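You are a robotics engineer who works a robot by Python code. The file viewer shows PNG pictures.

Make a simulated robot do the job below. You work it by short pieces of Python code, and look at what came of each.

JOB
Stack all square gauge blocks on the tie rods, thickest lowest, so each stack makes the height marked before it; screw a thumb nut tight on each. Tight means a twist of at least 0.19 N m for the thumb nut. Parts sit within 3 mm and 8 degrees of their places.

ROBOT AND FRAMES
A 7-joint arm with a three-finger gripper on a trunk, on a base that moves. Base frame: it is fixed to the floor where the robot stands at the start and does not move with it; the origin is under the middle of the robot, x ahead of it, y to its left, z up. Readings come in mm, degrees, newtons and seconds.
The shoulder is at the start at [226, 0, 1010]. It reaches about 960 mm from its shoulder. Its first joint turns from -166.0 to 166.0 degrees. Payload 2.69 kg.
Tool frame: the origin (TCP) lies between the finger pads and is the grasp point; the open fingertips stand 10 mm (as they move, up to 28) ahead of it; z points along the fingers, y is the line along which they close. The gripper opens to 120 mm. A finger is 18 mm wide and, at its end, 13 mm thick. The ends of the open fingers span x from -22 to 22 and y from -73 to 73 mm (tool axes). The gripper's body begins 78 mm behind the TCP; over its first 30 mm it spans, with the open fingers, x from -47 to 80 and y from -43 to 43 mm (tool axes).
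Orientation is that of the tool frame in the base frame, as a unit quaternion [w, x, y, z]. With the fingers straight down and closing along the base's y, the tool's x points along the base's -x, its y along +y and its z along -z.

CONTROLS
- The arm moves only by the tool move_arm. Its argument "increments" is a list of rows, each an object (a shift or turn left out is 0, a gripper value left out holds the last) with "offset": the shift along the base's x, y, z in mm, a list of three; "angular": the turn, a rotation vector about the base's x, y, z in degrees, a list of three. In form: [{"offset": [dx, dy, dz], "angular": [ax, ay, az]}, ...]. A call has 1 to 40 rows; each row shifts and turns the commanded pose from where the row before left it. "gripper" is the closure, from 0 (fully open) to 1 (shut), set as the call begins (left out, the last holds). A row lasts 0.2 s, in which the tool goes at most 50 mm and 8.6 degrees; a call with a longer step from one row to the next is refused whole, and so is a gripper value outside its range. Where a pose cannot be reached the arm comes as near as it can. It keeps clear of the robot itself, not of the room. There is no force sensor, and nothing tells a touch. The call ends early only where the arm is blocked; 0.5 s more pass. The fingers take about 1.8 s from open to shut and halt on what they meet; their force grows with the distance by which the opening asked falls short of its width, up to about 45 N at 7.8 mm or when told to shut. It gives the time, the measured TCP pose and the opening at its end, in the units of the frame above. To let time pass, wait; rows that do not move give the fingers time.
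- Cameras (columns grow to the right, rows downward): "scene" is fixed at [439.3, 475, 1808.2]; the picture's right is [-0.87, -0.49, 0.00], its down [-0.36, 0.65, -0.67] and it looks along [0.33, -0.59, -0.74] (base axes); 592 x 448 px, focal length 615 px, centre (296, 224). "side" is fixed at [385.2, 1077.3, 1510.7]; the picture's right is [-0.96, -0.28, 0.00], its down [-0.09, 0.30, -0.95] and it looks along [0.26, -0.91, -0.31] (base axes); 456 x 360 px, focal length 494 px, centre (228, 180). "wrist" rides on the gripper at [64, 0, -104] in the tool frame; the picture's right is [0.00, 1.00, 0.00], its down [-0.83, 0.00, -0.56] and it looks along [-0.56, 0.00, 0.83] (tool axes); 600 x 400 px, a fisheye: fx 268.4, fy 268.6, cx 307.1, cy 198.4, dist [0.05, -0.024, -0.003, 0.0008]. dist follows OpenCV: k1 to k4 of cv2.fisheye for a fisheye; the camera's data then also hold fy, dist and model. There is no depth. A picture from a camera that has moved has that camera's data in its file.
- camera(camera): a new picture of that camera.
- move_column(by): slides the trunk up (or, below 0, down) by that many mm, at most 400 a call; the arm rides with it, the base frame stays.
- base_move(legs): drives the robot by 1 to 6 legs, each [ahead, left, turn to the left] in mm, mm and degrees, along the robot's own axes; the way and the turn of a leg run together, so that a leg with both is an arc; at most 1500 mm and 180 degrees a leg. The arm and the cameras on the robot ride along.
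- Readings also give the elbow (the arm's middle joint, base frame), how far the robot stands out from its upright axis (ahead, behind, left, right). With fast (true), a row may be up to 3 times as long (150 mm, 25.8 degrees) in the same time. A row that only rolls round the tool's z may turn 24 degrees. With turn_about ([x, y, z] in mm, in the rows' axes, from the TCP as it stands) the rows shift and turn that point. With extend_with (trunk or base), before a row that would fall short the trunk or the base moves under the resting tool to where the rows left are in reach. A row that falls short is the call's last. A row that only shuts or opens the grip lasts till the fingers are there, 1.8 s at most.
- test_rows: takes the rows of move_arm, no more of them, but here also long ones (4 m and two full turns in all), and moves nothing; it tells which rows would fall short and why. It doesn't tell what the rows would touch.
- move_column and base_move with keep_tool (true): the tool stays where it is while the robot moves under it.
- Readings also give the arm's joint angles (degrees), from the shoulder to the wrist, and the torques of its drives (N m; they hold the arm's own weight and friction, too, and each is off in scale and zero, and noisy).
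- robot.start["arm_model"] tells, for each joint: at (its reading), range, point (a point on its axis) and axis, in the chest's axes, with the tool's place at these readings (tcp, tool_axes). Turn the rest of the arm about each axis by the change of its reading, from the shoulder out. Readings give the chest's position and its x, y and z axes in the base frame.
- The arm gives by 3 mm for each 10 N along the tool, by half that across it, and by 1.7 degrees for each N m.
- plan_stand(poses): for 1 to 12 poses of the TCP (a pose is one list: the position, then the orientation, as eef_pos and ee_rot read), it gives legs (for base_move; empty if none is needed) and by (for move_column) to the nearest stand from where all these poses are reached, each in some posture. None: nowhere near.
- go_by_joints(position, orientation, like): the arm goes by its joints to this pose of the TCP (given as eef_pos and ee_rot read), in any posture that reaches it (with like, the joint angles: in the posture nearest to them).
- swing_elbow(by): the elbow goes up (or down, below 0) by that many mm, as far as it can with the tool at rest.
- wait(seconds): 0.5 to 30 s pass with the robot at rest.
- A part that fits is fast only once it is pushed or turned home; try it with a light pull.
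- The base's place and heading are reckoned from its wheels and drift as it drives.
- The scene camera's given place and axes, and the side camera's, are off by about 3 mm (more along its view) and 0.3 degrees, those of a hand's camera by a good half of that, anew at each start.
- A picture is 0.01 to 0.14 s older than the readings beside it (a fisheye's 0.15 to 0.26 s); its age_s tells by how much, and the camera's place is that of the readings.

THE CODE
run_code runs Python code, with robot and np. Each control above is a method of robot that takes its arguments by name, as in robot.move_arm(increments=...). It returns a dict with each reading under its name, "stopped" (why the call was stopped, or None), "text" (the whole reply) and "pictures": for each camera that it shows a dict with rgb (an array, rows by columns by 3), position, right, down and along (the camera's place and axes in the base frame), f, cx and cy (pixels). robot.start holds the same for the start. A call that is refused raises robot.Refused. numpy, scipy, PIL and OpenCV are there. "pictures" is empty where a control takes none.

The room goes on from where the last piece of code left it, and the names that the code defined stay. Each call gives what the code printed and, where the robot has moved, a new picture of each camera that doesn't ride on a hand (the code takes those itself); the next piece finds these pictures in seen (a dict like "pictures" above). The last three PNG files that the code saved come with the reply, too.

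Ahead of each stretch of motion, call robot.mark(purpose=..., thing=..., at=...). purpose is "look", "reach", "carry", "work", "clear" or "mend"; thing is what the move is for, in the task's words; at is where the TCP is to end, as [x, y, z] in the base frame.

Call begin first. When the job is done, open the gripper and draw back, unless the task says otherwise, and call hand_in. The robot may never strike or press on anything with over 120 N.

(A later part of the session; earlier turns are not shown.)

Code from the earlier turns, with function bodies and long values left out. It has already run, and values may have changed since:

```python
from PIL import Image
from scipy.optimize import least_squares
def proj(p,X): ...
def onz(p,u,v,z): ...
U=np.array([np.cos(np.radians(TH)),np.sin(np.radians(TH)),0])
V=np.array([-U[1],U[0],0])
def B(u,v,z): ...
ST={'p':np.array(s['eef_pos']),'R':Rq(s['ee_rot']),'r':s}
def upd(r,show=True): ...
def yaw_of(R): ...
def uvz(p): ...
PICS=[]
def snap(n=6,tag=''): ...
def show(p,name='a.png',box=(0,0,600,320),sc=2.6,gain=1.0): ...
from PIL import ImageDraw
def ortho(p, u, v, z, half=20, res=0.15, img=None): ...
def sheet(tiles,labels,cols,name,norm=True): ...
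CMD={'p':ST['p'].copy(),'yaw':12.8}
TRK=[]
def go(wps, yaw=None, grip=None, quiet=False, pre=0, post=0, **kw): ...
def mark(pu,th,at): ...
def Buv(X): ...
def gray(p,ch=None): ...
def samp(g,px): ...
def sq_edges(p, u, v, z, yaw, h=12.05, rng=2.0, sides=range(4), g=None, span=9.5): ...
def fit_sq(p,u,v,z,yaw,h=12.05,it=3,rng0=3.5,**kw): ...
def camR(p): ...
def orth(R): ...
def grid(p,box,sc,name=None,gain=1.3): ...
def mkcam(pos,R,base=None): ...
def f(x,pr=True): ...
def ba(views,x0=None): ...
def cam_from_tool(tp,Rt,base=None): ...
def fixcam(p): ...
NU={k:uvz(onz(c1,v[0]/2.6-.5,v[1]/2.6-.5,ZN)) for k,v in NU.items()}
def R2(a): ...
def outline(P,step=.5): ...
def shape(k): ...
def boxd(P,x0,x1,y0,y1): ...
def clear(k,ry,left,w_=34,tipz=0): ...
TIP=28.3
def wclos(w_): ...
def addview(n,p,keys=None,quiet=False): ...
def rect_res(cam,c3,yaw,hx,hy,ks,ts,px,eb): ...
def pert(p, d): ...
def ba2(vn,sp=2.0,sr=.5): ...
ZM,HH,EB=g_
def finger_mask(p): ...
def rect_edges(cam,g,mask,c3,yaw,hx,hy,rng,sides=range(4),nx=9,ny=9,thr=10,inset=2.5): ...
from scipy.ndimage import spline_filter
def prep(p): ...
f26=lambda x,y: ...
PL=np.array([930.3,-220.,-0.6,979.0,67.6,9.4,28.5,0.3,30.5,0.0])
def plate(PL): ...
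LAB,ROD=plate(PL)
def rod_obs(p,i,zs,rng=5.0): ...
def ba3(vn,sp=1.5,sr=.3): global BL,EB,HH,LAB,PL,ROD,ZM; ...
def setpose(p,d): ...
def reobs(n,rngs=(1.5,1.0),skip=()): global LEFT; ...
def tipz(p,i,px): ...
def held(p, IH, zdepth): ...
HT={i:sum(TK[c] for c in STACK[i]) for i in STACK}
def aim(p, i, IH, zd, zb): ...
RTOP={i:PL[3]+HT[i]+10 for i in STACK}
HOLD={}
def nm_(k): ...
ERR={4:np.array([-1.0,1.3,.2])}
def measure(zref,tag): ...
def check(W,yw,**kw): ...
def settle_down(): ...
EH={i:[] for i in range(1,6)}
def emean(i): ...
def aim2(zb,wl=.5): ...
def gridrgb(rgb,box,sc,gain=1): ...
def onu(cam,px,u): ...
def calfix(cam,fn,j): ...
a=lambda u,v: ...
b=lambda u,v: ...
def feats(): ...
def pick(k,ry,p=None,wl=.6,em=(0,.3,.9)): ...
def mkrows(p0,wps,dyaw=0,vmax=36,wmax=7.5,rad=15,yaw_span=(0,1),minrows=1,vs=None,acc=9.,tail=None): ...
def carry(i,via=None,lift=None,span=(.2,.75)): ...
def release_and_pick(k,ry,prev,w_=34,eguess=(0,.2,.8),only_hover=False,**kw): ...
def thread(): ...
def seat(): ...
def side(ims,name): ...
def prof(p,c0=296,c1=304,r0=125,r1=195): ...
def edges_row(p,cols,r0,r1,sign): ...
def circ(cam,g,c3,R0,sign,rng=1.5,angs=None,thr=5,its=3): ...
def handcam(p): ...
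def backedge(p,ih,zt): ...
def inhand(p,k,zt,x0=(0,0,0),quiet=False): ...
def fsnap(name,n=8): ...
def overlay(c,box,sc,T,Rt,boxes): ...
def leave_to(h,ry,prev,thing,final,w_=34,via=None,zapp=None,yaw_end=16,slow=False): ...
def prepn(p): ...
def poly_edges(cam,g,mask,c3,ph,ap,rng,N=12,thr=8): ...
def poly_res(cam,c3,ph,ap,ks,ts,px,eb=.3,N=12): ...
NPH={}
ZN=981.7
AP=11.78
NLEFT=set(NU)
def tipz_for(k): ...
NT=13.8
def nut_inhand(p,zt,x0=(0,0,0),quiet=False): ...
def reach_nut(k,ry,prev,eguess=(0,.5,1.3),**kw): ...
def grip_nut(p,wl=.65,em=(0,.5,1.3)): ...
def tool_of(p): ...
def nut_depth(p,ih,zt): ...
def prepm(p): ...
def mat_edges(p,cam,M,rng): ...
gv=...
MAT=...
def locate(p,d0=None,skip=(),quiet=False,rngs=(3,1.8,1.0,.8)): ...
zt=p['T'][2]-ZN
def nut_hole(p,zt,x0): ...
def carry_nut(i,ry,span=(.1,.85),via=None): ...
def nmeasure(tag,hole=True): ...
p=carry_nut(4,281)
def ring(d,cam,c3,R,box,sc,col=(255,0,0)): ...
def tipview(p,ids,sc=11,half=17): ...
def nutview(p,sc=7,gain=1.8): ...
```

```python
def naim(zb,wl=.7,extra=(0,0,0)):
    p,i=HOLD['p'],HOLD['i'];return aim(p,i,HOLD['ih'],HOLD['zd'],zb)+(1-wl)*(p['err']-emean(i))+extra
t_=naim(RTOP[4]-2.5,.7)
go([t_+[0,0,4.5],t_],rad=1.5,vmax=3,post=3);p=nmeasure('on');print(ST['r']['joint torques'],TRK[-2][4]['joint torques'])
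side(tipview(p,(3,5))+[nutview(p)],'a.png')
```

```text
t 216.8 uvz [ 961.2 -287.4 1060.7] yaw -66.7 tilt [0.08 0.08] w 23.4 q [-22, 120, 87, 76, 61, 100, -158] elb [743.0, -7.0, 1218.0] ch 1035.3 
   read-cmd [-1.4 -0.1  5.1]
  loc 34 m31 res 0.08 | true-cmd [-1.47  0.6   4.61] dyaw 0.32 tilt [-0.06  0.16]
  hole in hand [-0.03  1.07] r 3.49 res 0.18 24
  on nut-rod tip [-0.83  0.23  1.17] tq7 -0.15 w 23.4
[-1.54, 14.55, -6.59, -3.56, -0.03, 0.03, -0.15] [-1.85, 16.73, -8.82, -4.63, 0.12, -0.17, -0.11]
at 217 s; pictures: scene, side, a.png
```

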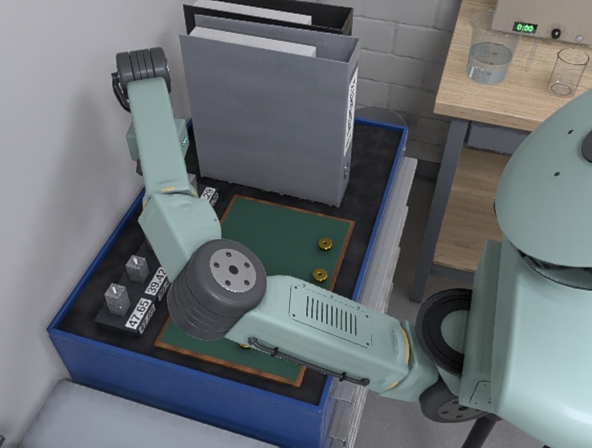

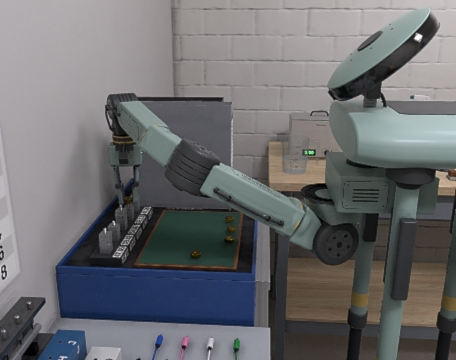

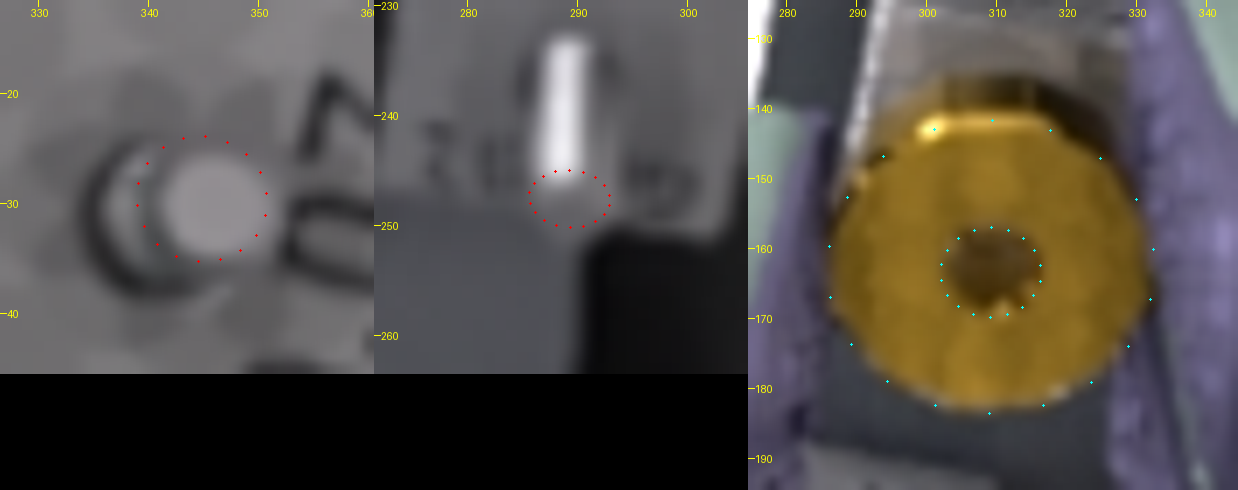

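```python
def twist(deg,dz=0,duv=(0,0),step=8.4,post=2,ecc=True,ramp=True):
    # turn the hand by deg (counter-clockwise positive) about the held nut's axis
    n=int(np.ceil(abs(deg)/step));wt=np.ones(n)
    if ramp and step>9:
        n=int(np.ceil(abs(deg)/step+1));wt=np.ones(n);wt[0]=wt[-1]=.5
    f=np.r_[0,np.cumsum(wt)/wt.sum()];ry0=CMD['yaw']-12;ih=HOLD['ih'][:2] if ecc else np.zeros(2);rows=[];X=[]
    for t in f: X.append(B(*(R2(ry0)@ih-R2(ry0+deg*t)@ih+np.array(duv)*min(1,3*t)),dz*t))
    for j in range(n): rows.append({'offset':[float(x) for x in X[j+1]-X[j]],'angular':[0,0,float(deg*(f[j+1]-f[j]))]})
    rows+=[{'offset':[0,0,0]}]*post;args={'increments':rows}
    if step>8.6 and np.abs(np.diff(X,axis=0)).max()>0: args['fast']=True
    r=upd(robot.move_arm(**args),False)
    CMD['p']=CMD['p']+X[-1];CMD['yaw']+=deg;TRK.append((CMD['p'].copy(),CMD['yaw'],ST['p'].copy(),ST['R'].copy(),r))
    print('  twist',deg,'-> rel %.0f'%(CMD['yaw']-12),'t',r['t'],'q7',r['joint angles'][6],'tq7',r['joint torques'][6],'w',r['grip_width'],'lag %.1f'%((yaw_of(ST['R'])-CMD['yaw']+180)%360-180),'read-cmd',uvz(ST['p']-CMD['p']).round(1))
    if r['stopped']: print(r['text']);raise RuntimeError('stopped')
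    return r
mark('work','thumb nut',(*ROD[4],HOLD['seat']+HOLD['zd']))
twist(-101,duv=(.7,-.1));p=locate(snap(8,'tw'),d0=[0,0,3,0,0,0]);HOLD['p']=p;print(held(p,HOLD['ih'],HOLD['zd'])-[*ROD[4],RTOP[4]]);print(ST['r']['joint torques'])
side([grid(p,(150,40,470,290),2.5,gain=1.3),nutview(p)],'a.png')
```

```text
twist -101 -> rel 180 t 220.0 q7 -60.4 tq7 -0.12 w 23.4 lag 0.2 read-cmd [-2.3 -0.9  2. ]
  loc 1235 m16 res 0.09 | true-cmd [-1.12 -0.72  0.58] dyaw 0.20 tilt [-0.85  0.26]
[-0.24162508 -1.12947952 -2.85482376]
[-1.04, 17.9, -8.85, -3.31, 0.21, -0.16, -0.12]
at 220 s; pictures: scene, side, a.png
```

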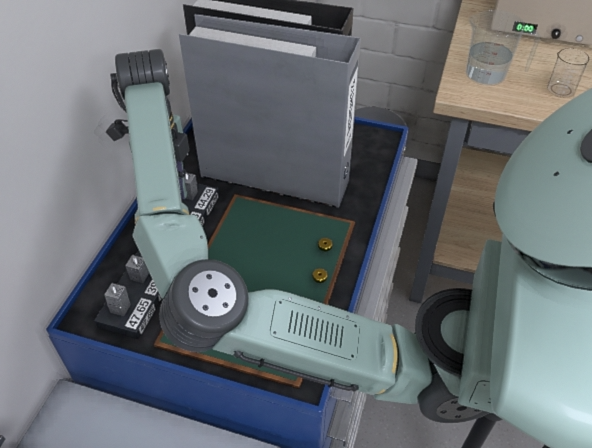

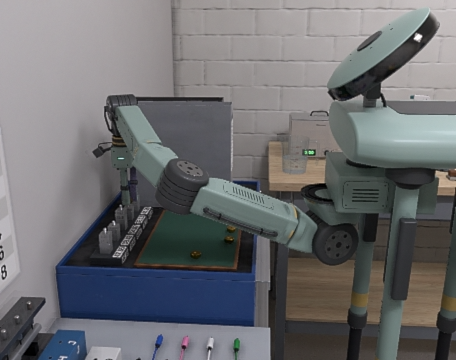

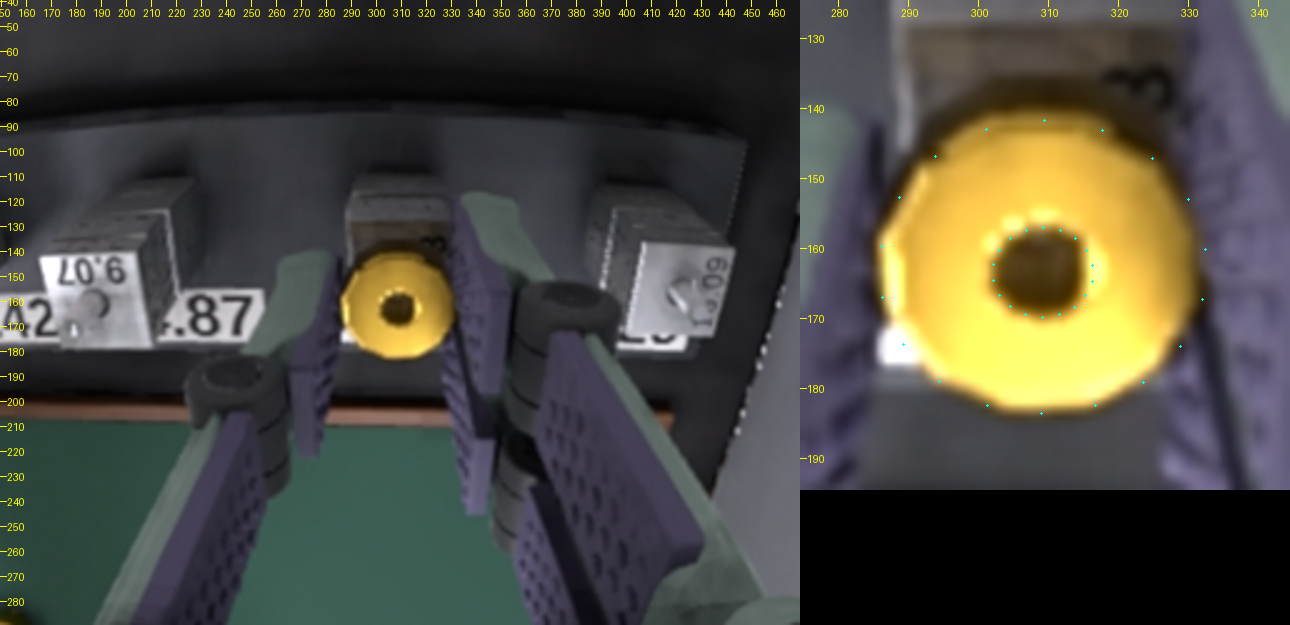

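```python
go([uvz(CMD['p'])+[0,.6,-3]],post=2,vmax=3);p=locate(snap(8,'tw'),d0=[0,0,1,0,0,0]);print(held(p,HOLD['ih'],HOLD['zd'])-[*ROD[4],RTOP[4]],ST['r']['joint torques'])
twist(-180);p=locate(snap(8,'tw'),d0=[0,0,1,0,0,0]);HOLD['p']=p;print(held(p,HOLD['ih'],HOLD['zd'])-[*ROD[4],RTOP[4]]);print(ST['r']['joint torques'])
side([grid(p,(150,40,470,290),2.5,gain=1.3),nutview(p)],'a.png')
```

```text
t 220.9 uvz [ 962.7 -286.7 1053.7] yaw -167.8 tilt [0.01 0.11] w 23.4 q [-20, 111, 77, 76, 72, 107, -60] elb [766.0, -8.0, 1175.0] ch 1035.2 
   read-cmd [-1.8 -0.6  1.1]
  loc 1235 m17 res 0.09 | true-cmd [-1.37 -0.71  0.49] dyaw 0.16 tilt [-0.9   0.12]
[-0.52262545 -0.60729418 -5.93824387] [-1.75, 17.79, -9.11, -3.1, -0.01, 0.17, -0.16]
  twist -180 -> rel 0 t 226.0 q7 119.5 tq7 -0.17 w 23.4 lag -0.2 read-cmd [0.1 0.2 3.1]
  loc 12345 m40 res 0.08 | true-cmd [-0.74  0.39  1.04] dyaw -0.28 tilt [-0.28  0.11]
[ 0.47739744  0.48207121 -5.3911097 ]
[-3.31, 17.19, -8.73, -2.76, 0.11, 0.61, -0.17]
at 226 s; pictures: scene, side, a.png
```

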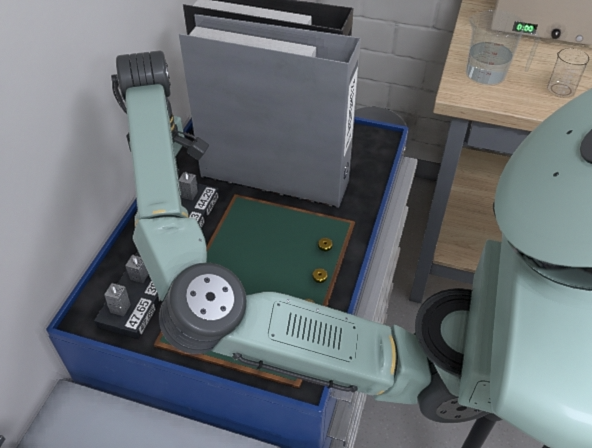

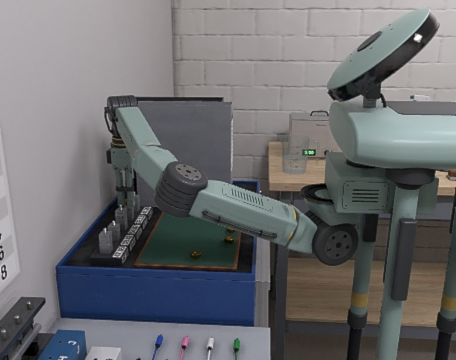

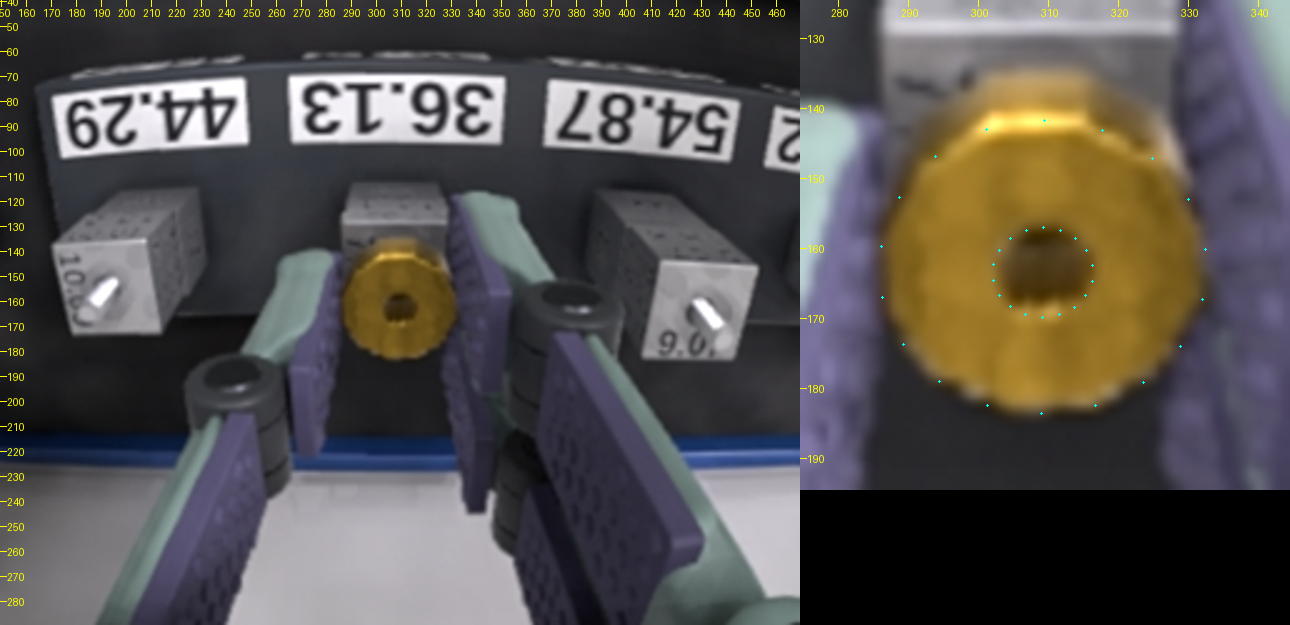

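```python
go([uvz(CMD['p'])+[-.5,-.8,-4]],post=3,vmax=3);p=nmeasure('on');print(ST['r']['joint torques'])
```

```text
t 227.1 uvz [ 963.7 -287.9 1050.4] yaw 11.8 tilt [ 0.2  -0.25] w 23.4 q [-20, 110, 76, 76, 73, 108, 119] elb [767.0, -9.0, 1171.0] ch 1034.8 
   read-cmd [0.3 0.8 1.8]
  loc 12345 m39 res 0.07 | true-cmd [-0.23  0.73  3.14] dyaw -0.10 tilt [-0.1  -0.05]
  hole in hand [-0.01  0.92] r 3.38 res 0.10 24
  on nut-rod tip [ 0.59 -0.07 -7.3 ] tq7 -0.14 w 23.4
[-2.92, 16.25, -7.24, -2.48, 0.04, 0.86, -0.14]
at 227 s; pictures: scene, side
```

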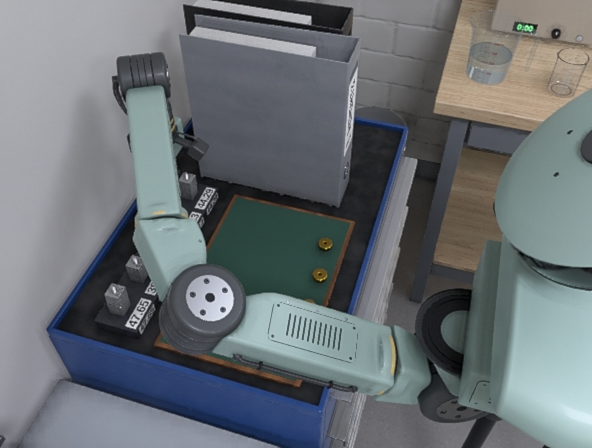

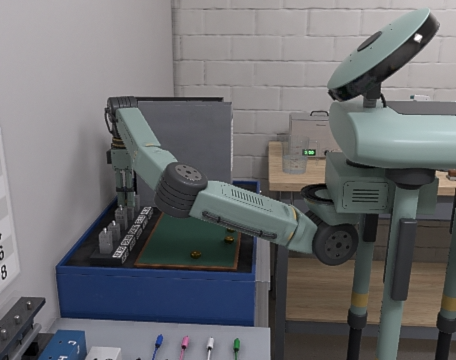

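```python
twist(-42);p=nmeasure('tw',hole=False);print(ST['r']['joint torques'])
def free_nut(p,i,z0,ph0,quiet=False):
    # nut standing free on rod i: height of its top from its apparent place on the known rod axis
    prepn(p);z=z0
    c,Rr,res,n=circ(p['cam'],p['gn'],(*ROD[i],z),3.6,1,rng=2.5,its=4)
    x=np.array([*c,ph0]);m0=np.zeros((400,600),bool)
    for rng in (1.5,.9):
        ob=poly_edges(p['cam'],p['gn'],m0,(x[0],x[1],z),x[2],AP,rng);r=least_squares(lambda y:poly_res(p['cam'],(y[0],y[1],z),y[2],AP,*ob)/.3,x,loss='soft_l1');x=r.x
    o=uvz(p['cam']['position']);out=[]
    for cc in (c,x[:2]):
        d=np.array([*cc,z])-o;t=(ROD[i]-o[:2])@d[:2]/(d[:2]@d[:2]);out.append((o+t*d)-[*ROD[i],PL[3]+HT[i]+NT])
    if not quiet: print('  free nut (du,dv,gap) by hole',out[0].round(2),'by rim',out[1].round(2),'phase %.1f'%x[2])
    return out,x
free_nut(p,4,p['T'][2]-HOLD['zt'],CMD['yaw']-12);
```

```text
twist -42 -> rel -42 t 228.6 q7 160.3 tq7 -0.11 w 23.4 lag 0.1 read-cmd [-1.6 -0.2  4.2]
  loc 345 m33 res 0.07 | true-cmd [-0.46  0.38  3.02] dyaw 0.52 tilt [ 0.13 -0.17]
  tw nut-rod tip [ 0.49 -0.48 -7.42] tq7 -0.11 w 23.4
[-1.6, 16.07, -7.53, -1.35, -0.8, 1.13, -0.11]
  free nut (du,dv,gap) by hole [0.07 0.08 3.08] by rim [-0.12 -0.14  3.4 ] phase -37.3
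at 229 s; pictures: scene, side
```

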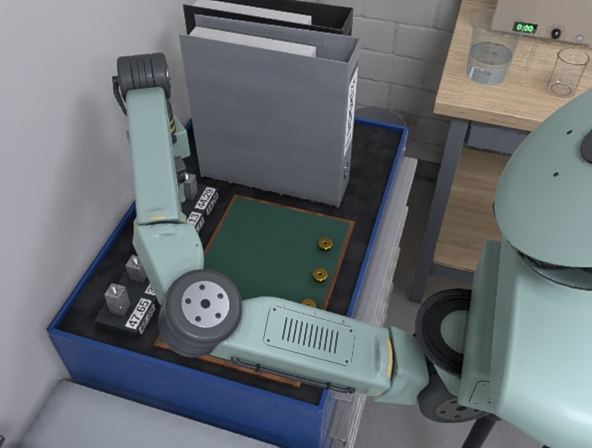

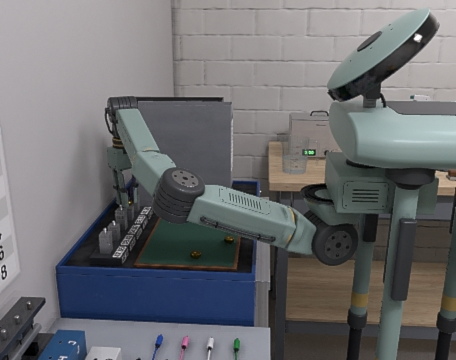

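```python
def windback(deg,duv=(0,0),dz=0,w_=32):
    go([uvz(CMD['p'])],grip=wclos(w_),quiet=True)
    ry0=CMD['yaw']-12;ih=HOLD['ih'][:2];sh=B(*(R2(ry0)@ih-R2(ry0+deg)@ih+np.array(duv)),dz)
    n=int(np.ceil((deg-16)/23.5));rows=[{'offset':[float(x) for x in sh],'angular':[0,0,8.]}]+[{'angular':[0,0,(deg-16)/n]}]*n+[{'angular':[0,0,8.]},{'offset':[0,0,0]}]
    r=upd(robot.move_arm(increments=rows),False);CMD['p']=CMD['p']+sh;CMD['yaw']+=deg;TRK.append((CMD['p'].copy(),CMD['yaw'],ST['p'].copy(),ST['R'].copy(),r))
    print('  back',deg,'-> rel %.0f'%(CMD['yaw']-12),'t',r['t'],'q',r['joint angles'],'tq',r['joint torques'],'w',r['grip_width'])
    if r['stopped']: print(r['text']);raise RuntimeError('stopped')
windback(300,dz=1.5)
p=locate(snap(8,'free'));out,x=free_nut(p,4,HOLD['seat']+3+NT,CMD['yaw']-12)
print('hand',(held(p,HOLD['ih'],TIP)-[*ROD[4],HOLD['seat']]).round(2))
side([grid(p,(150,0,470,290),2.5,gain=1.3),grid(p,(270,120,345,195),7,gain=1.8)],'a.png')
```

```text
back 300 -> rel 258 t 232.9 q [-21.6, 116.3, 83.1, 76.9, 65.5, 101.8, -137.0] tq [-1.52, 17.27, -8.82, -4.29, 0.13, -0.11, -0.11] w 32.0
  loc 345 m19 res 0.08 | true-cmd [-0.97  1.11  0.79] dyaw 0.52 tilt [-0.38  0.09]
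  free nut (du,dv,gap) by hole [ 0.47 -0.09  3.07] by rim [ 0.36 -0.07  2.86] phase 258.9
hand [-0.28  0.39  7.23]
at 233 s; pictures: scene, side, a.png
```

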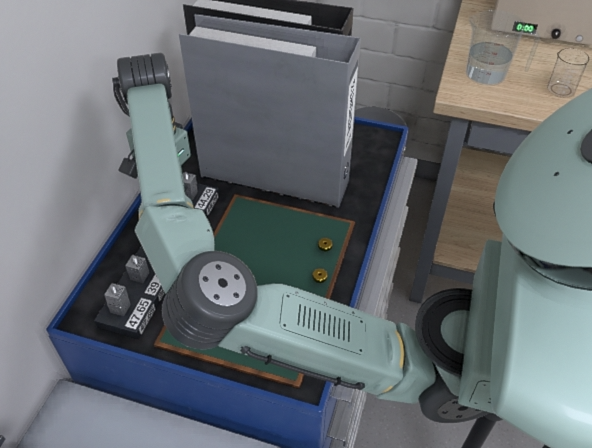

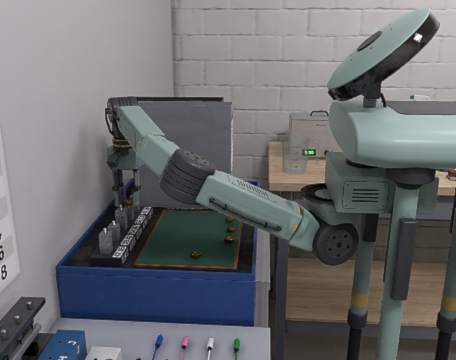

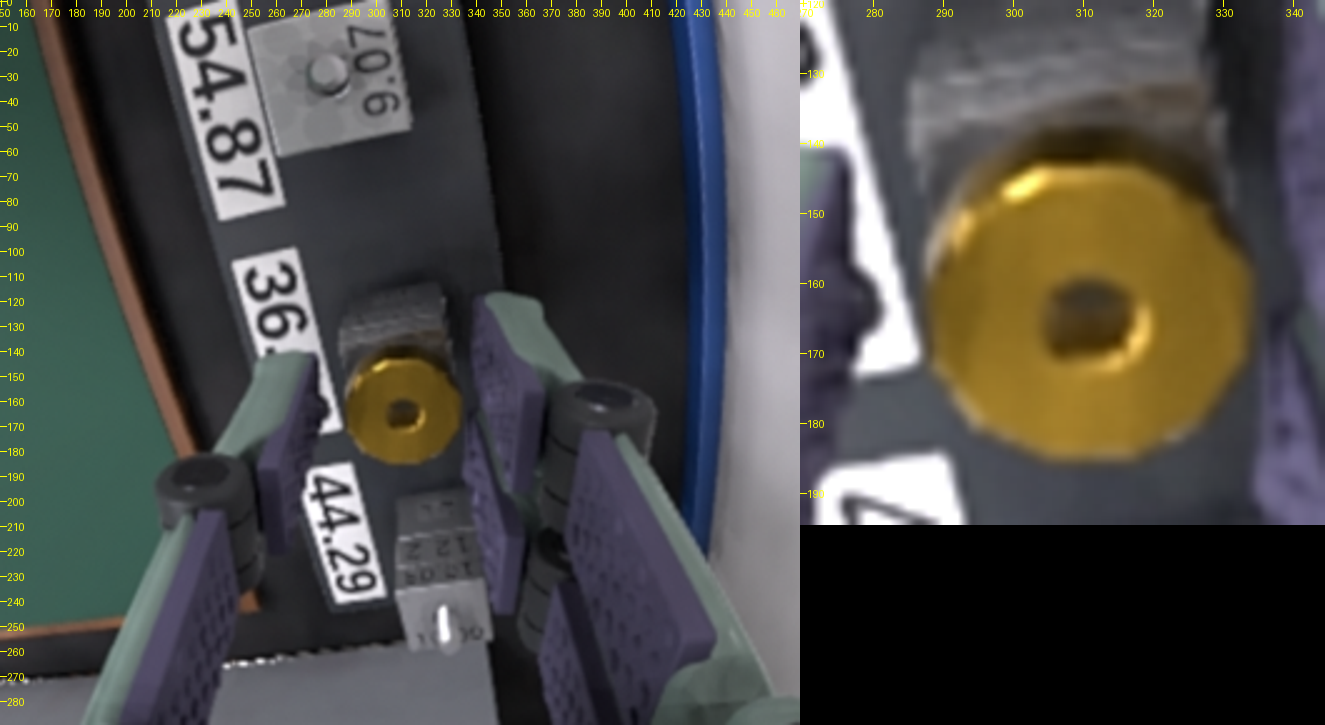

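```python
def regrip(w_=20.3,duv=(0,0)):
    go([uvz(CMD['p'])+[*duv,0]],grip=wclos(w_),quiet=True) if np.hypot(*duv)==0 else (go([uvz(CMD['p'])+[*duv,0]],quiet=True),go([uvz(CMD['p'])],grip=wclos(w_),quiet=True))
    print('  regrip w',ST['r']['grip_width'],'tq',ST['r']['joint torques'],'t',ST['r']['t'])
def look(i,gap=2,quiet=True):
    p=locate(snap(8,'tw'),d0=[0,0,.5,0,0,0],quiet=quiet);out,x=free_nut(p,i,PL[3]+HT[i]+gap+NT,CMD['yaw']-12,quiet=True)
    print('  gap hole %.2f rim %.2f'%(out[0][2],out[1][2]),'phase-hand %.1f'%(x[2]-(CMD['yaw']-12)),'tips over stack %.2f'%(p['T'][2]-TIP-PL[3]-HT[i]),'true-cmd',p['err'].round(2),'tq',ST['r']['joint torques']);return p
regrip();p=look(4,3)
twist(-138,dz=-1.8,step=16);p=look(4,2.5)
```

```text
regrip w 23.1 tq [-2.0, 16.93, -8.71, -3.52, -0.44, 0.82, -0.11] t 233.7
  gap hole 3.64 rim 3.40 phase-hand 0.1 tips over stack 7.27 true-cmd [0.18 0.6  0.83] tq [-2.0, 16.93, -8.71, -3.52, -0.44, 0.82, -0.11]
  twist -138 -> rel 120 t 236.2 q7 -1.2 tq7 -0.18 w 23.1 lag 0.4 read-cmd [ 0.2 -0.8  1.6]
  gap hole 2.54 rim 0.88 phase-hand 2.7 tips over stack 6.04 true-cmd [-0.84  0.34  1.4 ] tq [-2.63, 17.09, -7.89, -2.27, -0.01, 0.64, -0.18]
at 236 s; pictures: scene, side
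```

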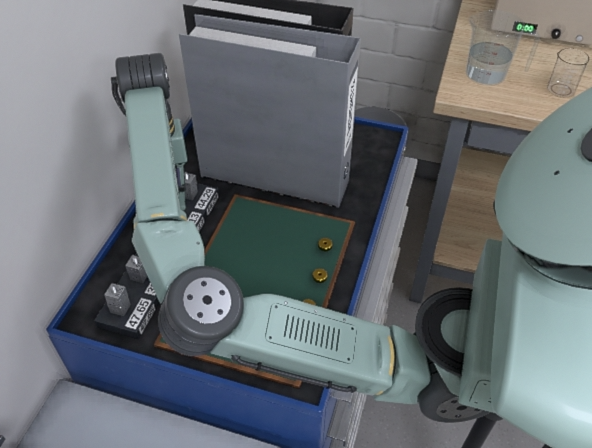

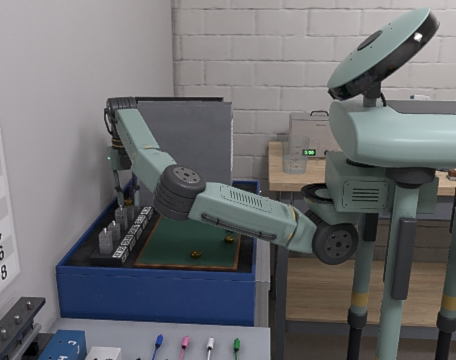

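```python
twist(-120,dz=-.6,step=16);p=look(4,1.5,quiet=False)
side([grid(p,(200,60,420,230),3,gain=1.3),grid(p,(270,115,345,190),7,gain=1.5)],'a.png')
```

```text
twist -120 -> rel 0 t 238.5 q7 119.0 tq7 -0.09 w 23.1 lag 0.1 read-cmd [0.1 1.2 2.4]
  loc 12345 m39 res 0.07 | true-cmd [-0.59  1.17  1.7 ] dyaw 0.45 tilt [-0.5   0.03]
  gap hole 2.23 rim 2.64 phase-hand 5.8 tips over stack 5.74 true-cmd [-0.59  1.17  1.7 ] tq [-2.18, 16.28, -8.27, -2.33, -0.03, -0.01, -0.09]
at 239 s; pictures: scene, side, a.png
```

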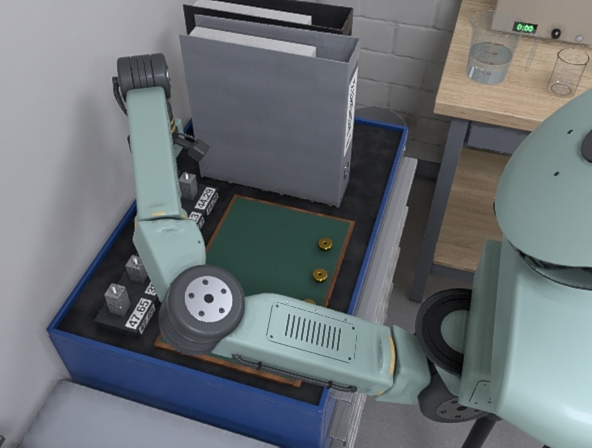

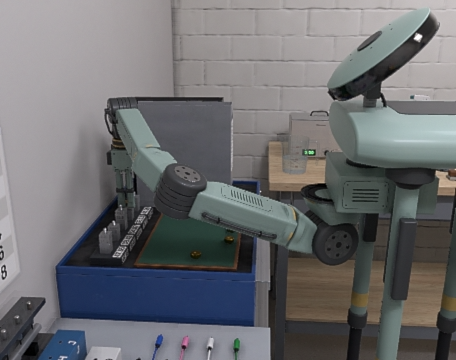

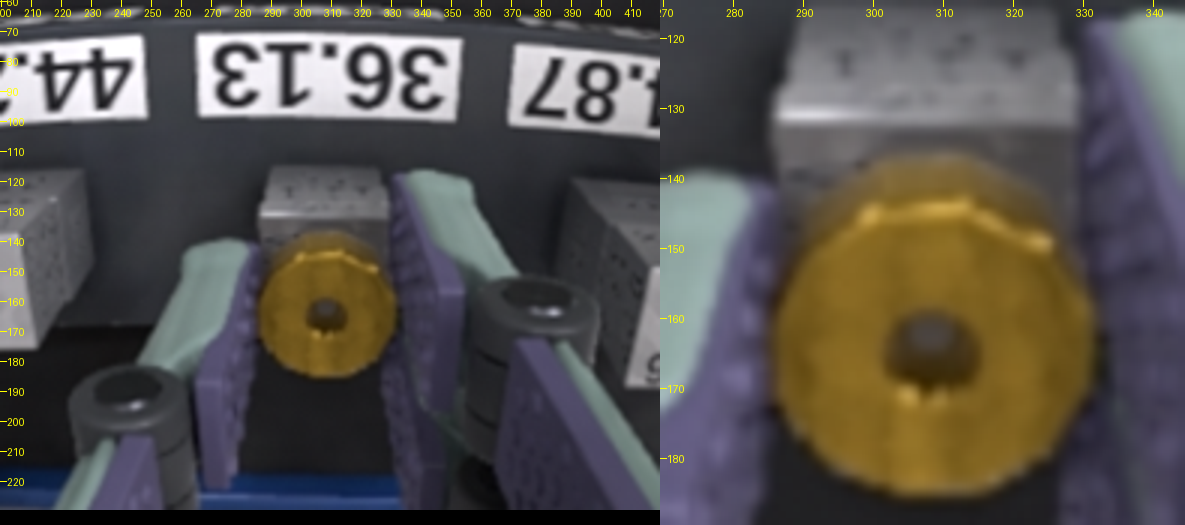

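```python
def phase(i,gap):
    p=locate(snap(6,'ph'),d0=[0,0,.5,0,0,0],quiet=True);prepn(p);z=PL[3]+HT[i]+gap+NT;best=None;m0=np.zeros((400,600),bool)
    c,_,_,_=circ(p['cam'],p['gn'],(*ROD[i],z),11.9,-1,rng=2.5,its=3)
    for ph in (-10,0,10):
        x=np.array([*c,CMD['yaw']-12+ph,AP])
        for rng in (1.2,.8):
            ob=poly_edges(p['cam'],p['gn'],m0,(x[0],x[1],z),x[2],x[3],rng);r=least_squares(lambda y:poly_res(p['cam'],(y[0],y[1],z),y[2],y[3],*ob)/.3,x,loss='soft_l1');x=r.x
        if best is None or r.cost/len(r.fun)<best[0]: best=(r.cost/len(r.fun),x)
    return (best[1][2]-(CMD['yaw']-12)+15)%30-15,p
twist(-42,step=16,post=1);ph_,p=phase(4,2);print('phase',ph_)
windback(300+np.clip(ph_,-8,12),dz=1.2);p=look(4,2);regrip()
twist(-(CMD['yaw']-12),dz=-1.2,step=20);p=look(4,1.3)
grid(p,(270,115,345,190),6,'a.png',gain=1.5)
```

```text
twist -42 -> rel -42 t 239.7 q7 160.0 tq7 -0.12 w 23.1 lag 0.2 read-cmd [-0.1  1.2  1.2]
phase 8.853501113905914
  back 308.8535011139059 -> rel 267 t 243.9 q [-21.8, 116.2, 83.2, 77.1, 65.7, 101.6, -145.6] tq [-1.9, 17.71, -8.85, -3.93, 0.07, -0.21, -0.19] w 31.5
  gap hole 2.84 rim 2.76 phase-hand -3.9 tips over stack 6.45 true-cmd [-0.04  2.35  1.21] tq [-1.9, 17.71, -8.85, -3.93, 0.07, -0.21, -0.19]
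  regrip w 23.3 tq [-1.74, 17.43, -9.09, -3.29, -0.23, 0.08, -0.18] t 244.4
  twist -266.8535011139059 -> rel 0 t 247.9 q7 118.7 tq7 -0.15 w 23.3 lag 0.2 read-cmd [-0.9  0.1  0.8]
  gap hole 1.60 rim 2.00 phase-hand -4.6 tips over stack 4.70 true-cmd [-0.88  1.47  0.66] tq [-0.96, 16.75, -8.62, -1.7, -0.62, 0.24, -0.15]
at 248 s; pictures: scene, side, a.png
```

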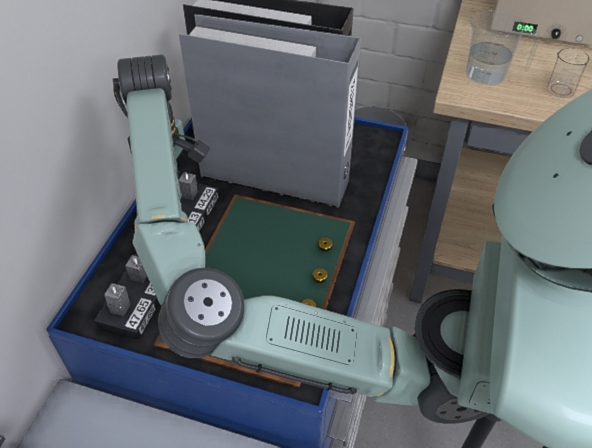

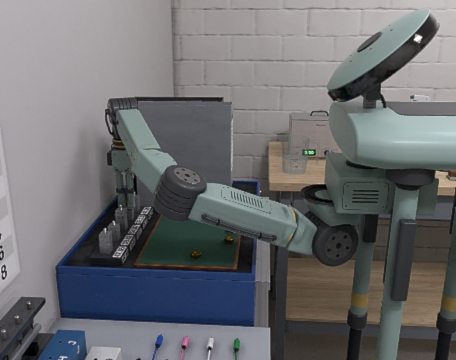

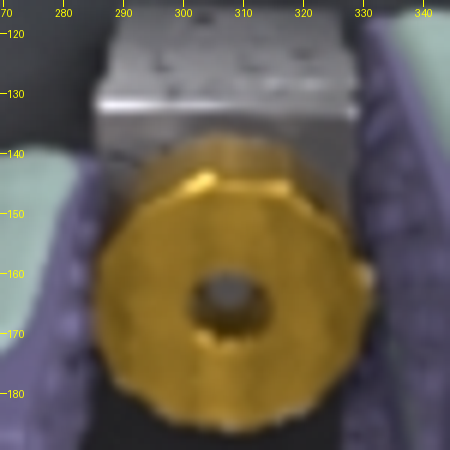

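```python
twist(-42,step=16,post=1);ph_,p=phase(4,1.5);print('phase',ph_)
windback(300+np.clip(ph_,-8,12),dz=.6,duv=(0,-.3));regrip()
twist(-(CMD['yaw']-12),dz=-1.0,step=20);p=look(4,1.0)
grid(p,(270,115,345,190),6,'a.png',gain=1.5)
```

```text
twist -42 -> rel -42 t 249.2 q7 160.1 tq7 -0.17 w 23.3 lag 0.3 read-cmd [-0.9  1.5  1.9]
phase -3.5581170617629354
  back 296.4418829382371 -> rel 254 t 253.2 q [-21.8, 117.1, 84.3, 77.2, 64.5, 100.8, -133.1] tq [-1.45, 16.65, -8.91, -4.24, 0.16, -0.09, -0.1] w 31.6
  regrip w 23.7 tq [-1.74, 16.77, -8.79, -3.23, -0.34, 0.46, -0.18] t 253.7
  twist -254.4418829382371 -> rel 0 t 257.1 q7 118.2 tq7 -0.12 w 23.7 lag 0.3 read-cmd [-1.6  0.2  1.5]
  gap hole 0.77 rim 1.20 phase-hand 0.3 tips over stack 3.86 true-cmd [-0.23  1.    0.22] tq [-0.92, 18.42, -10.41, -1.67, -0.57, -0.02, -0.12]
at 257 s; pictures: scene, side, a.png
```

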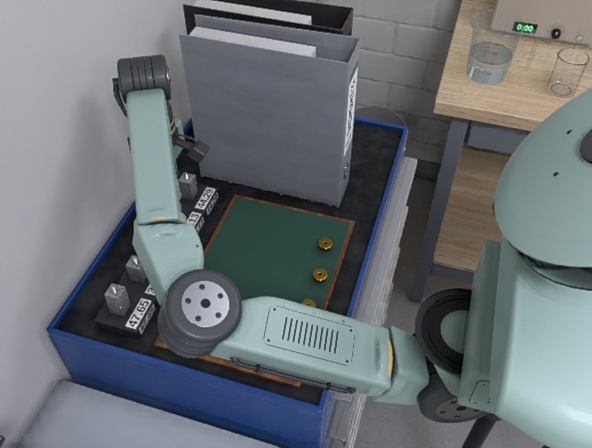

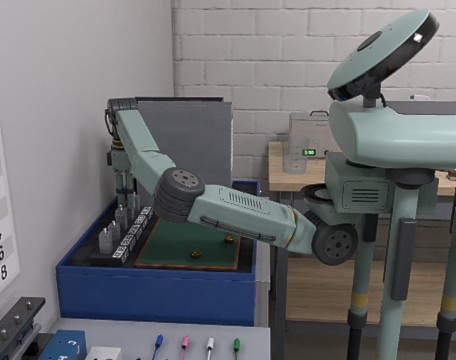

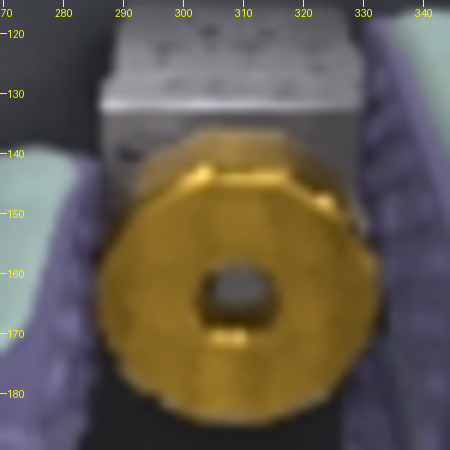

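```python
TQ0=-.14;TOT=905
def tq7(): return ST['r']['joint torques'][6]-TQ0
twist(-42,step=16,post=1);TOT+=42
if abs(tq7())<.12:
    ph_,p=phase(4,.7);print('phase',ph_)
    windback(300+np.clip(ph_,-8,12),dz=.5,duv=(0,-.2));regrip()
    while CMD['yaw']-12>-30:
        a_=min(45,CMD['yaw']-12+42);twist(-a_,dz=-.13,step=15,post=0,ramp=False);TOT+=a_
        if abs(tq7())>.12: break
print(TOT);p=look(4,.3);grid(p,(270,115,345,190),6,'a.png',gain=1.5)
```

```text
twist -42 -> rel -42 t 258.3 q7 160.4 tq7 -0.1 w 23.7 lag -0.0 read-cmd [-0.3  0.2 -0.2]
phase 1.4135147942863355
  back 301.41351479428636 -> rel 259 t 262.3 q [-21.7, 117.1, 84.2, 77.1, 64.5, 100.8, -138.4] tq [-1.52, 17.11, -8.76, -4.48, 0.12, -0.12, -0.11] w 31.6
  regrip w 23.1 tq [-1.14, 17.1, -9.06, -3.6, -0.42, 0.23, -0.14] t 263.1
  twist -45 -> rel 214 t 264.1 q7 -94.7 tq7 -0.09 w 23.1 lag 0.5 read-cmd [-0.8  0.9  1.1]
  twist -45 -> rel 169 t 265.1 q7 -50.5 tq7 -0.14 w 23.1 lag 0.5 read-cmd [0.1 0.7 0.8]
  twist -45 -> rel 124 t 266.1 q7 -6.0 tq7 -0.1 w 23.1 lag 0.7 read-cmd [-0.1  0.8  0.9]
  twist -45 -> rel 79 t 267.2 q7 39.3 tq7 -0.1 w 23.1 lag 0.5 read-cmd [-1.7  1.2  1. ]
  twist -45 -> rel 34 t 268.1 q7 84.4 tq7 -0.12 w 23.1 lag -0.0 read-cmd [-1.6  1.4  1. ]
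  twist -45 -> rel -11 t 269.1 q7 129.1 tq7 -0.1 w 23.1 lag 0.3 read-cmd [-0.7 -0.1  0.7]
  twist -31.413514794286357 -> rel -42 t 270.1 q7 160.0 tq7 -0.14 w 23.1 lag 0.2 read-cmd [-0.7  0.   0.8]
1248.4135147942864
  gap hole 2.48 rim 3.28 phase-hand 1.1 tips over stack 3.76 true-cmd [-1.26 -2.14  0.52] tq [-0.58, 18.42, -10.41, -1.64, -0.53, -0.13, -0.14]
at 270 s; pictures: scene, side, a.png
```

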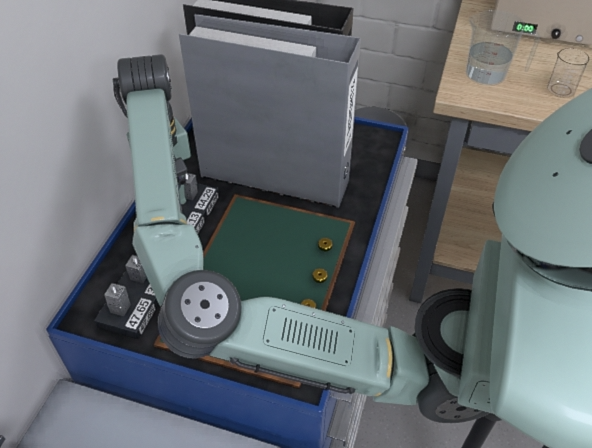

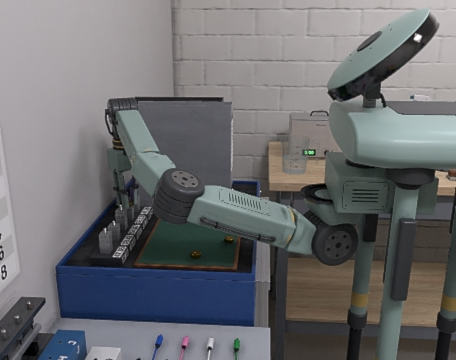

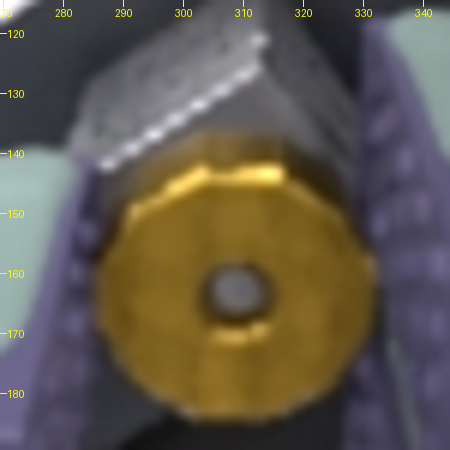

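```python
p=locate(snap(16,'tw'),d0=[0,0,0,0,0,0],rngs=(2,1.2,.8));free_nut(p,4,HOLD['seat']+NT,CMD['yaw']-12)
c=p['cam']|{'img':p['img']}
def orthoq(c,i,z,half=26,res=.1,yaw=0):
    t=ortho(c,*ROD[i],z,half,res);im=Image.fromarray(np.clip(t*1.4,0,255).astype(np.uint8));d=ImageDraw.Draw(im);n=im.width
    P=np.array([[1,1],[-1,1],[-1,-1],[1,-1],[1,1]])*12.05@R2(PL[2]+yaw).T;d.line([(n/2-q[1]/res,n/2-q[0]/res) for q in P],fill=(255,0,0));return im
side([orthoq(c,4,HOLD['seat']),orthoq(c,4,PL[3])],'a.png');show(p,'b.png',sc=2,gain=1.3)
```

```text
loc 345 m6 res 0.36 | true-cmd [-1.71 -1.86  0.68] dyaw 0.97 tilt [-0.04  0.17]
  free nut (du,dv,gap) by hole [-1.9  -2.28  1.51] by rim [-2.02 -2.41  2.27] phase -40.5
at 270 s; pictures: a.png, b.png
```

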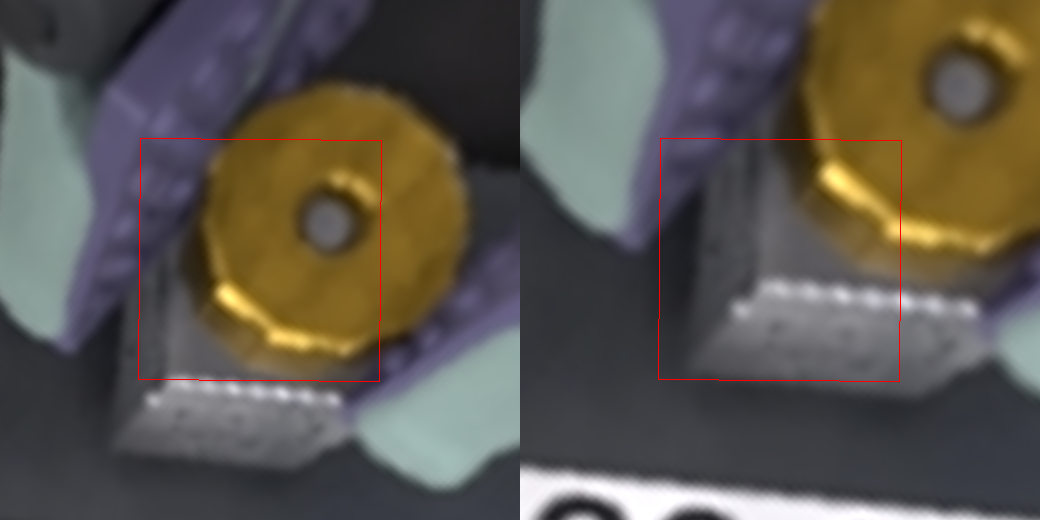

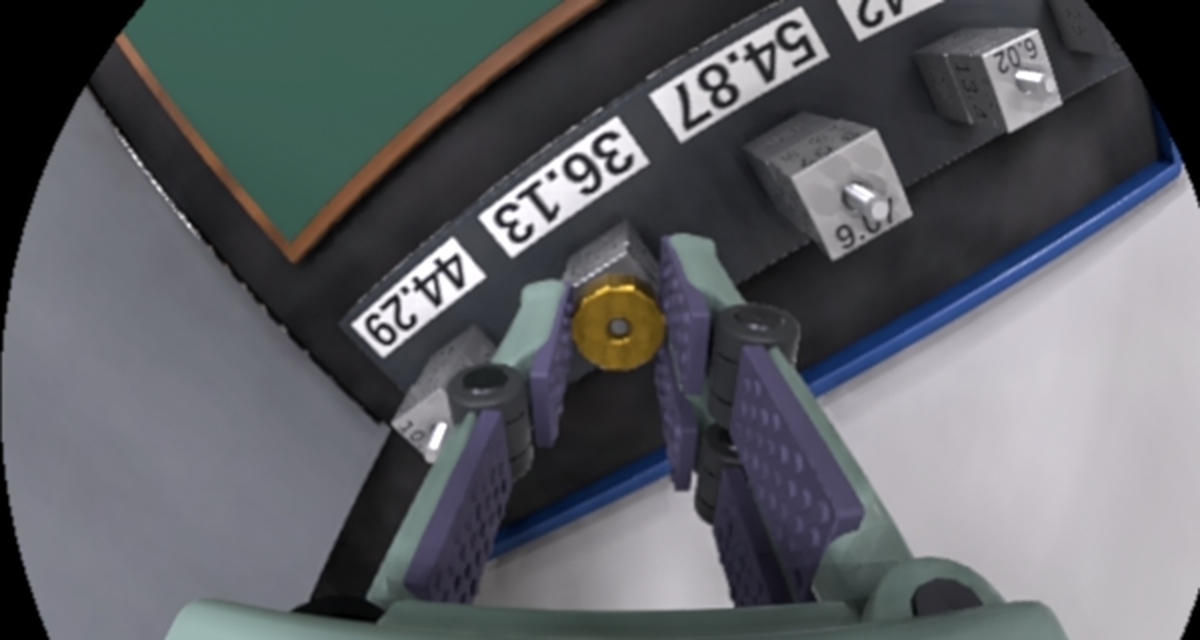

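```python
windback(301,dz=.5);p=look(4,0);regrip()
while CMD['yaw']-12>-30:
    a_=min(45,CMD['yaw']-12+42);twist(-a_,dz=-.1,step=15,post=0,ramp=False);TOT+=a_
    if abs(tq7())>.12: break
print(TOT,ST['r']['joint torques']);grid(snap(6,'x'),(270,115,345,190),6,'a.png',gain=1.5)
```

```text
back 301 -> rel 259 t 274.4 q [-21.6, 116.1, 83.4, 77.2, 65.6, 101.5, -138.3] tq [-1.11, 16.68, -8.65, -4.28, 0.23, -0.24, -0.11] w 31.6
  gap hole -0.80 rim -0.71 phase-hand -3.8 tips over stack 5.15 true-cmd [-0.58  0.84  1.41] tq [-1.11, 16.68, -8.65, -4.28, 0.23, -0.24, -0.11]
  regrip w 23.0 tq [-2.07, 17.04, -8.77, -3.42, -0.33, 0.78, -0.14] t 275.5
  twist -45 -> rel 214 t 276.5 q7 -94.4 tq7 -0.12 w 23.0 lag 0.4 read-cmd [-0.9 -1.6  1.4]
  twist -45 -> rel 169 t 277.5 q7 -50.0 tq7 -0.08 w 23.0 lag 0.0 read-cmd [-1.6 -1.5  1.4]
  twist -45 -> rel 124 t 278.6 q7 -5.1 tq7 -0.12 w 23.0 lag -0.0 read-cmd [-2.  -1.   1.4]
  twist -45 -> rel 79 t 280.1 q7 39.9 tq7 -0.2 w 23.0 lag 0.1 read-cmd [-1.9 -0.3  1.4]
  twist -45 -> rel 34 t 281.1 q7 84.7 tq7 -0.04 w 23.0 lag 0.1 read-cmd [-0.5  0.6  1.8]
  twist -45 -> rel -11 t 282.1 q7 129.5 tq7 -0.07 w 23.0 lag 0.3 read-cmd [-0.3  0.2  3.7]
  twist -31.0 -> rel -42 t 283.1 q7 159.7 tq7 0.04 w 23.0 lag 0.6 read-cmd [-0.1  1.5  2.6]
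1549.4135147942864 [-0.88, 18.32, -8.89, -2.49, -0.02, -0.1, 0.04]
at 283 s; pictures: scene, side, a.png
```

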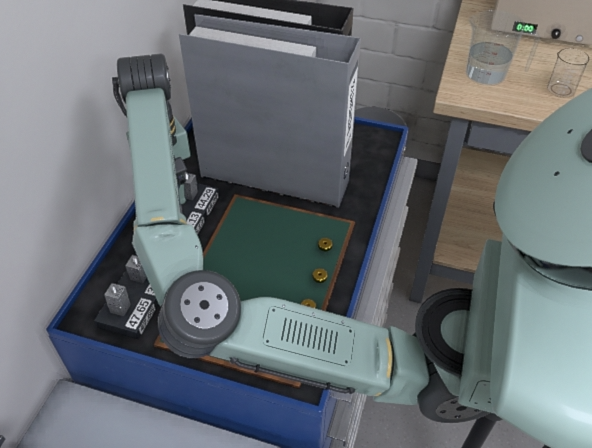

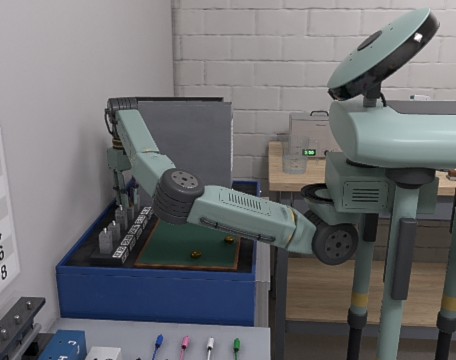

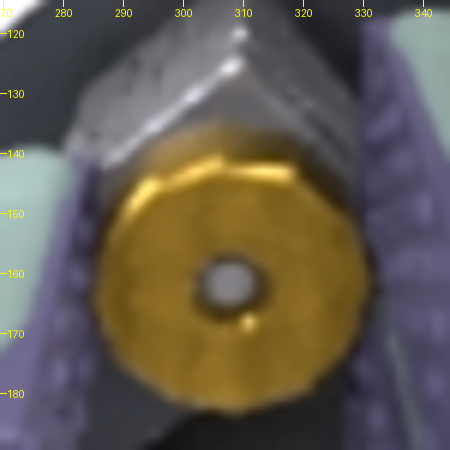

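```python
TQ0=-.125
ph_,p=phase(4,-.5);print('phase',ph_)
windback(90+ph_,dz=0);p=look(4,-.5,quiet=False);ph_,_=phase(4,-.5);print('phase',ph_)
regrip(16.5)
for j in range(8):
    twist(-8,post=1)
    if tq7()>.36: break
ph_,p=phase(4,-.5);print('phase',ph_,ST['r']['joint torques']);grid(p,(270,115,345,190),6,'a.png',gain=1.5)
```

```text
phase -7.042350074816021
  back 82.95764992518397 -> rel 41 t 286.1 q [-20.7, 112.0, 78.6, 76.7, 70.3, 105.3, 78.8] tq [-1.8, 17.09, -9.0, -3.03, 0.2, -0.22, -0.11] w 31.6
  loc 12345 m27 res 0.05 | true-cmd [-0.35  1.97  0.78] dyaw 0.20 tilt [-0.68  0.07]
  gap hole -1.01 rim -0.66 phase-hand 0.7 tips over stack 3.81 true-cmd [-0.35  1.97  0.78] tq [-1.8, 17.09, -9.0, -3.03, 0.2, -0.22, -0.11]
phase 1.6592272721196721
  regrip w 23.3 tq [-2.13, 17.26, -9.21, -3.13, 0.11, -0.07, -0.18] t 287.1
  twist -8 -> rel 33 t 287.7 q7 85.9 tq7 0.11 w 23.3 lag 0.8 read-cmd [-0.3  0.5  1.9]
  twist -8 -> rel 25 t 288.3 q7 93.9 tq7 0.03 w 23.3 lag 0.6 read-cmd [-0.3  0.5  3.8]
  twist -8 -> rel 17 t 289.0 q7 101.8 tq7 0.03 w 23.3 lag 0.5 read-cmd [-0.5  0.5  4. ]
  twist -8 -> rel 9 t 289.6 q7 109.3 tq7 0.04 w 23.3 lag 0.7 read-cmd [-1.7  0.4  3.2]
  twist -8 -> rel 1 t 290.1 q7 117.2 tq7 0.18 w 23.3 lag 0.7 read-cmd [-1.8  0.8  3.3]
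  twist -8 -> rel -7 t 290.6 q7 125.0 tq7 0.3 w 23.6 lag 0.8 read-cmd [-1.3  1.8  2.4]
phase 11.181364062913612 [-0.49, 18.23, -10.59, -2.17, -0.03, -1.02, 0.3]
at 291 s; pictures: scene, side, a.png
```

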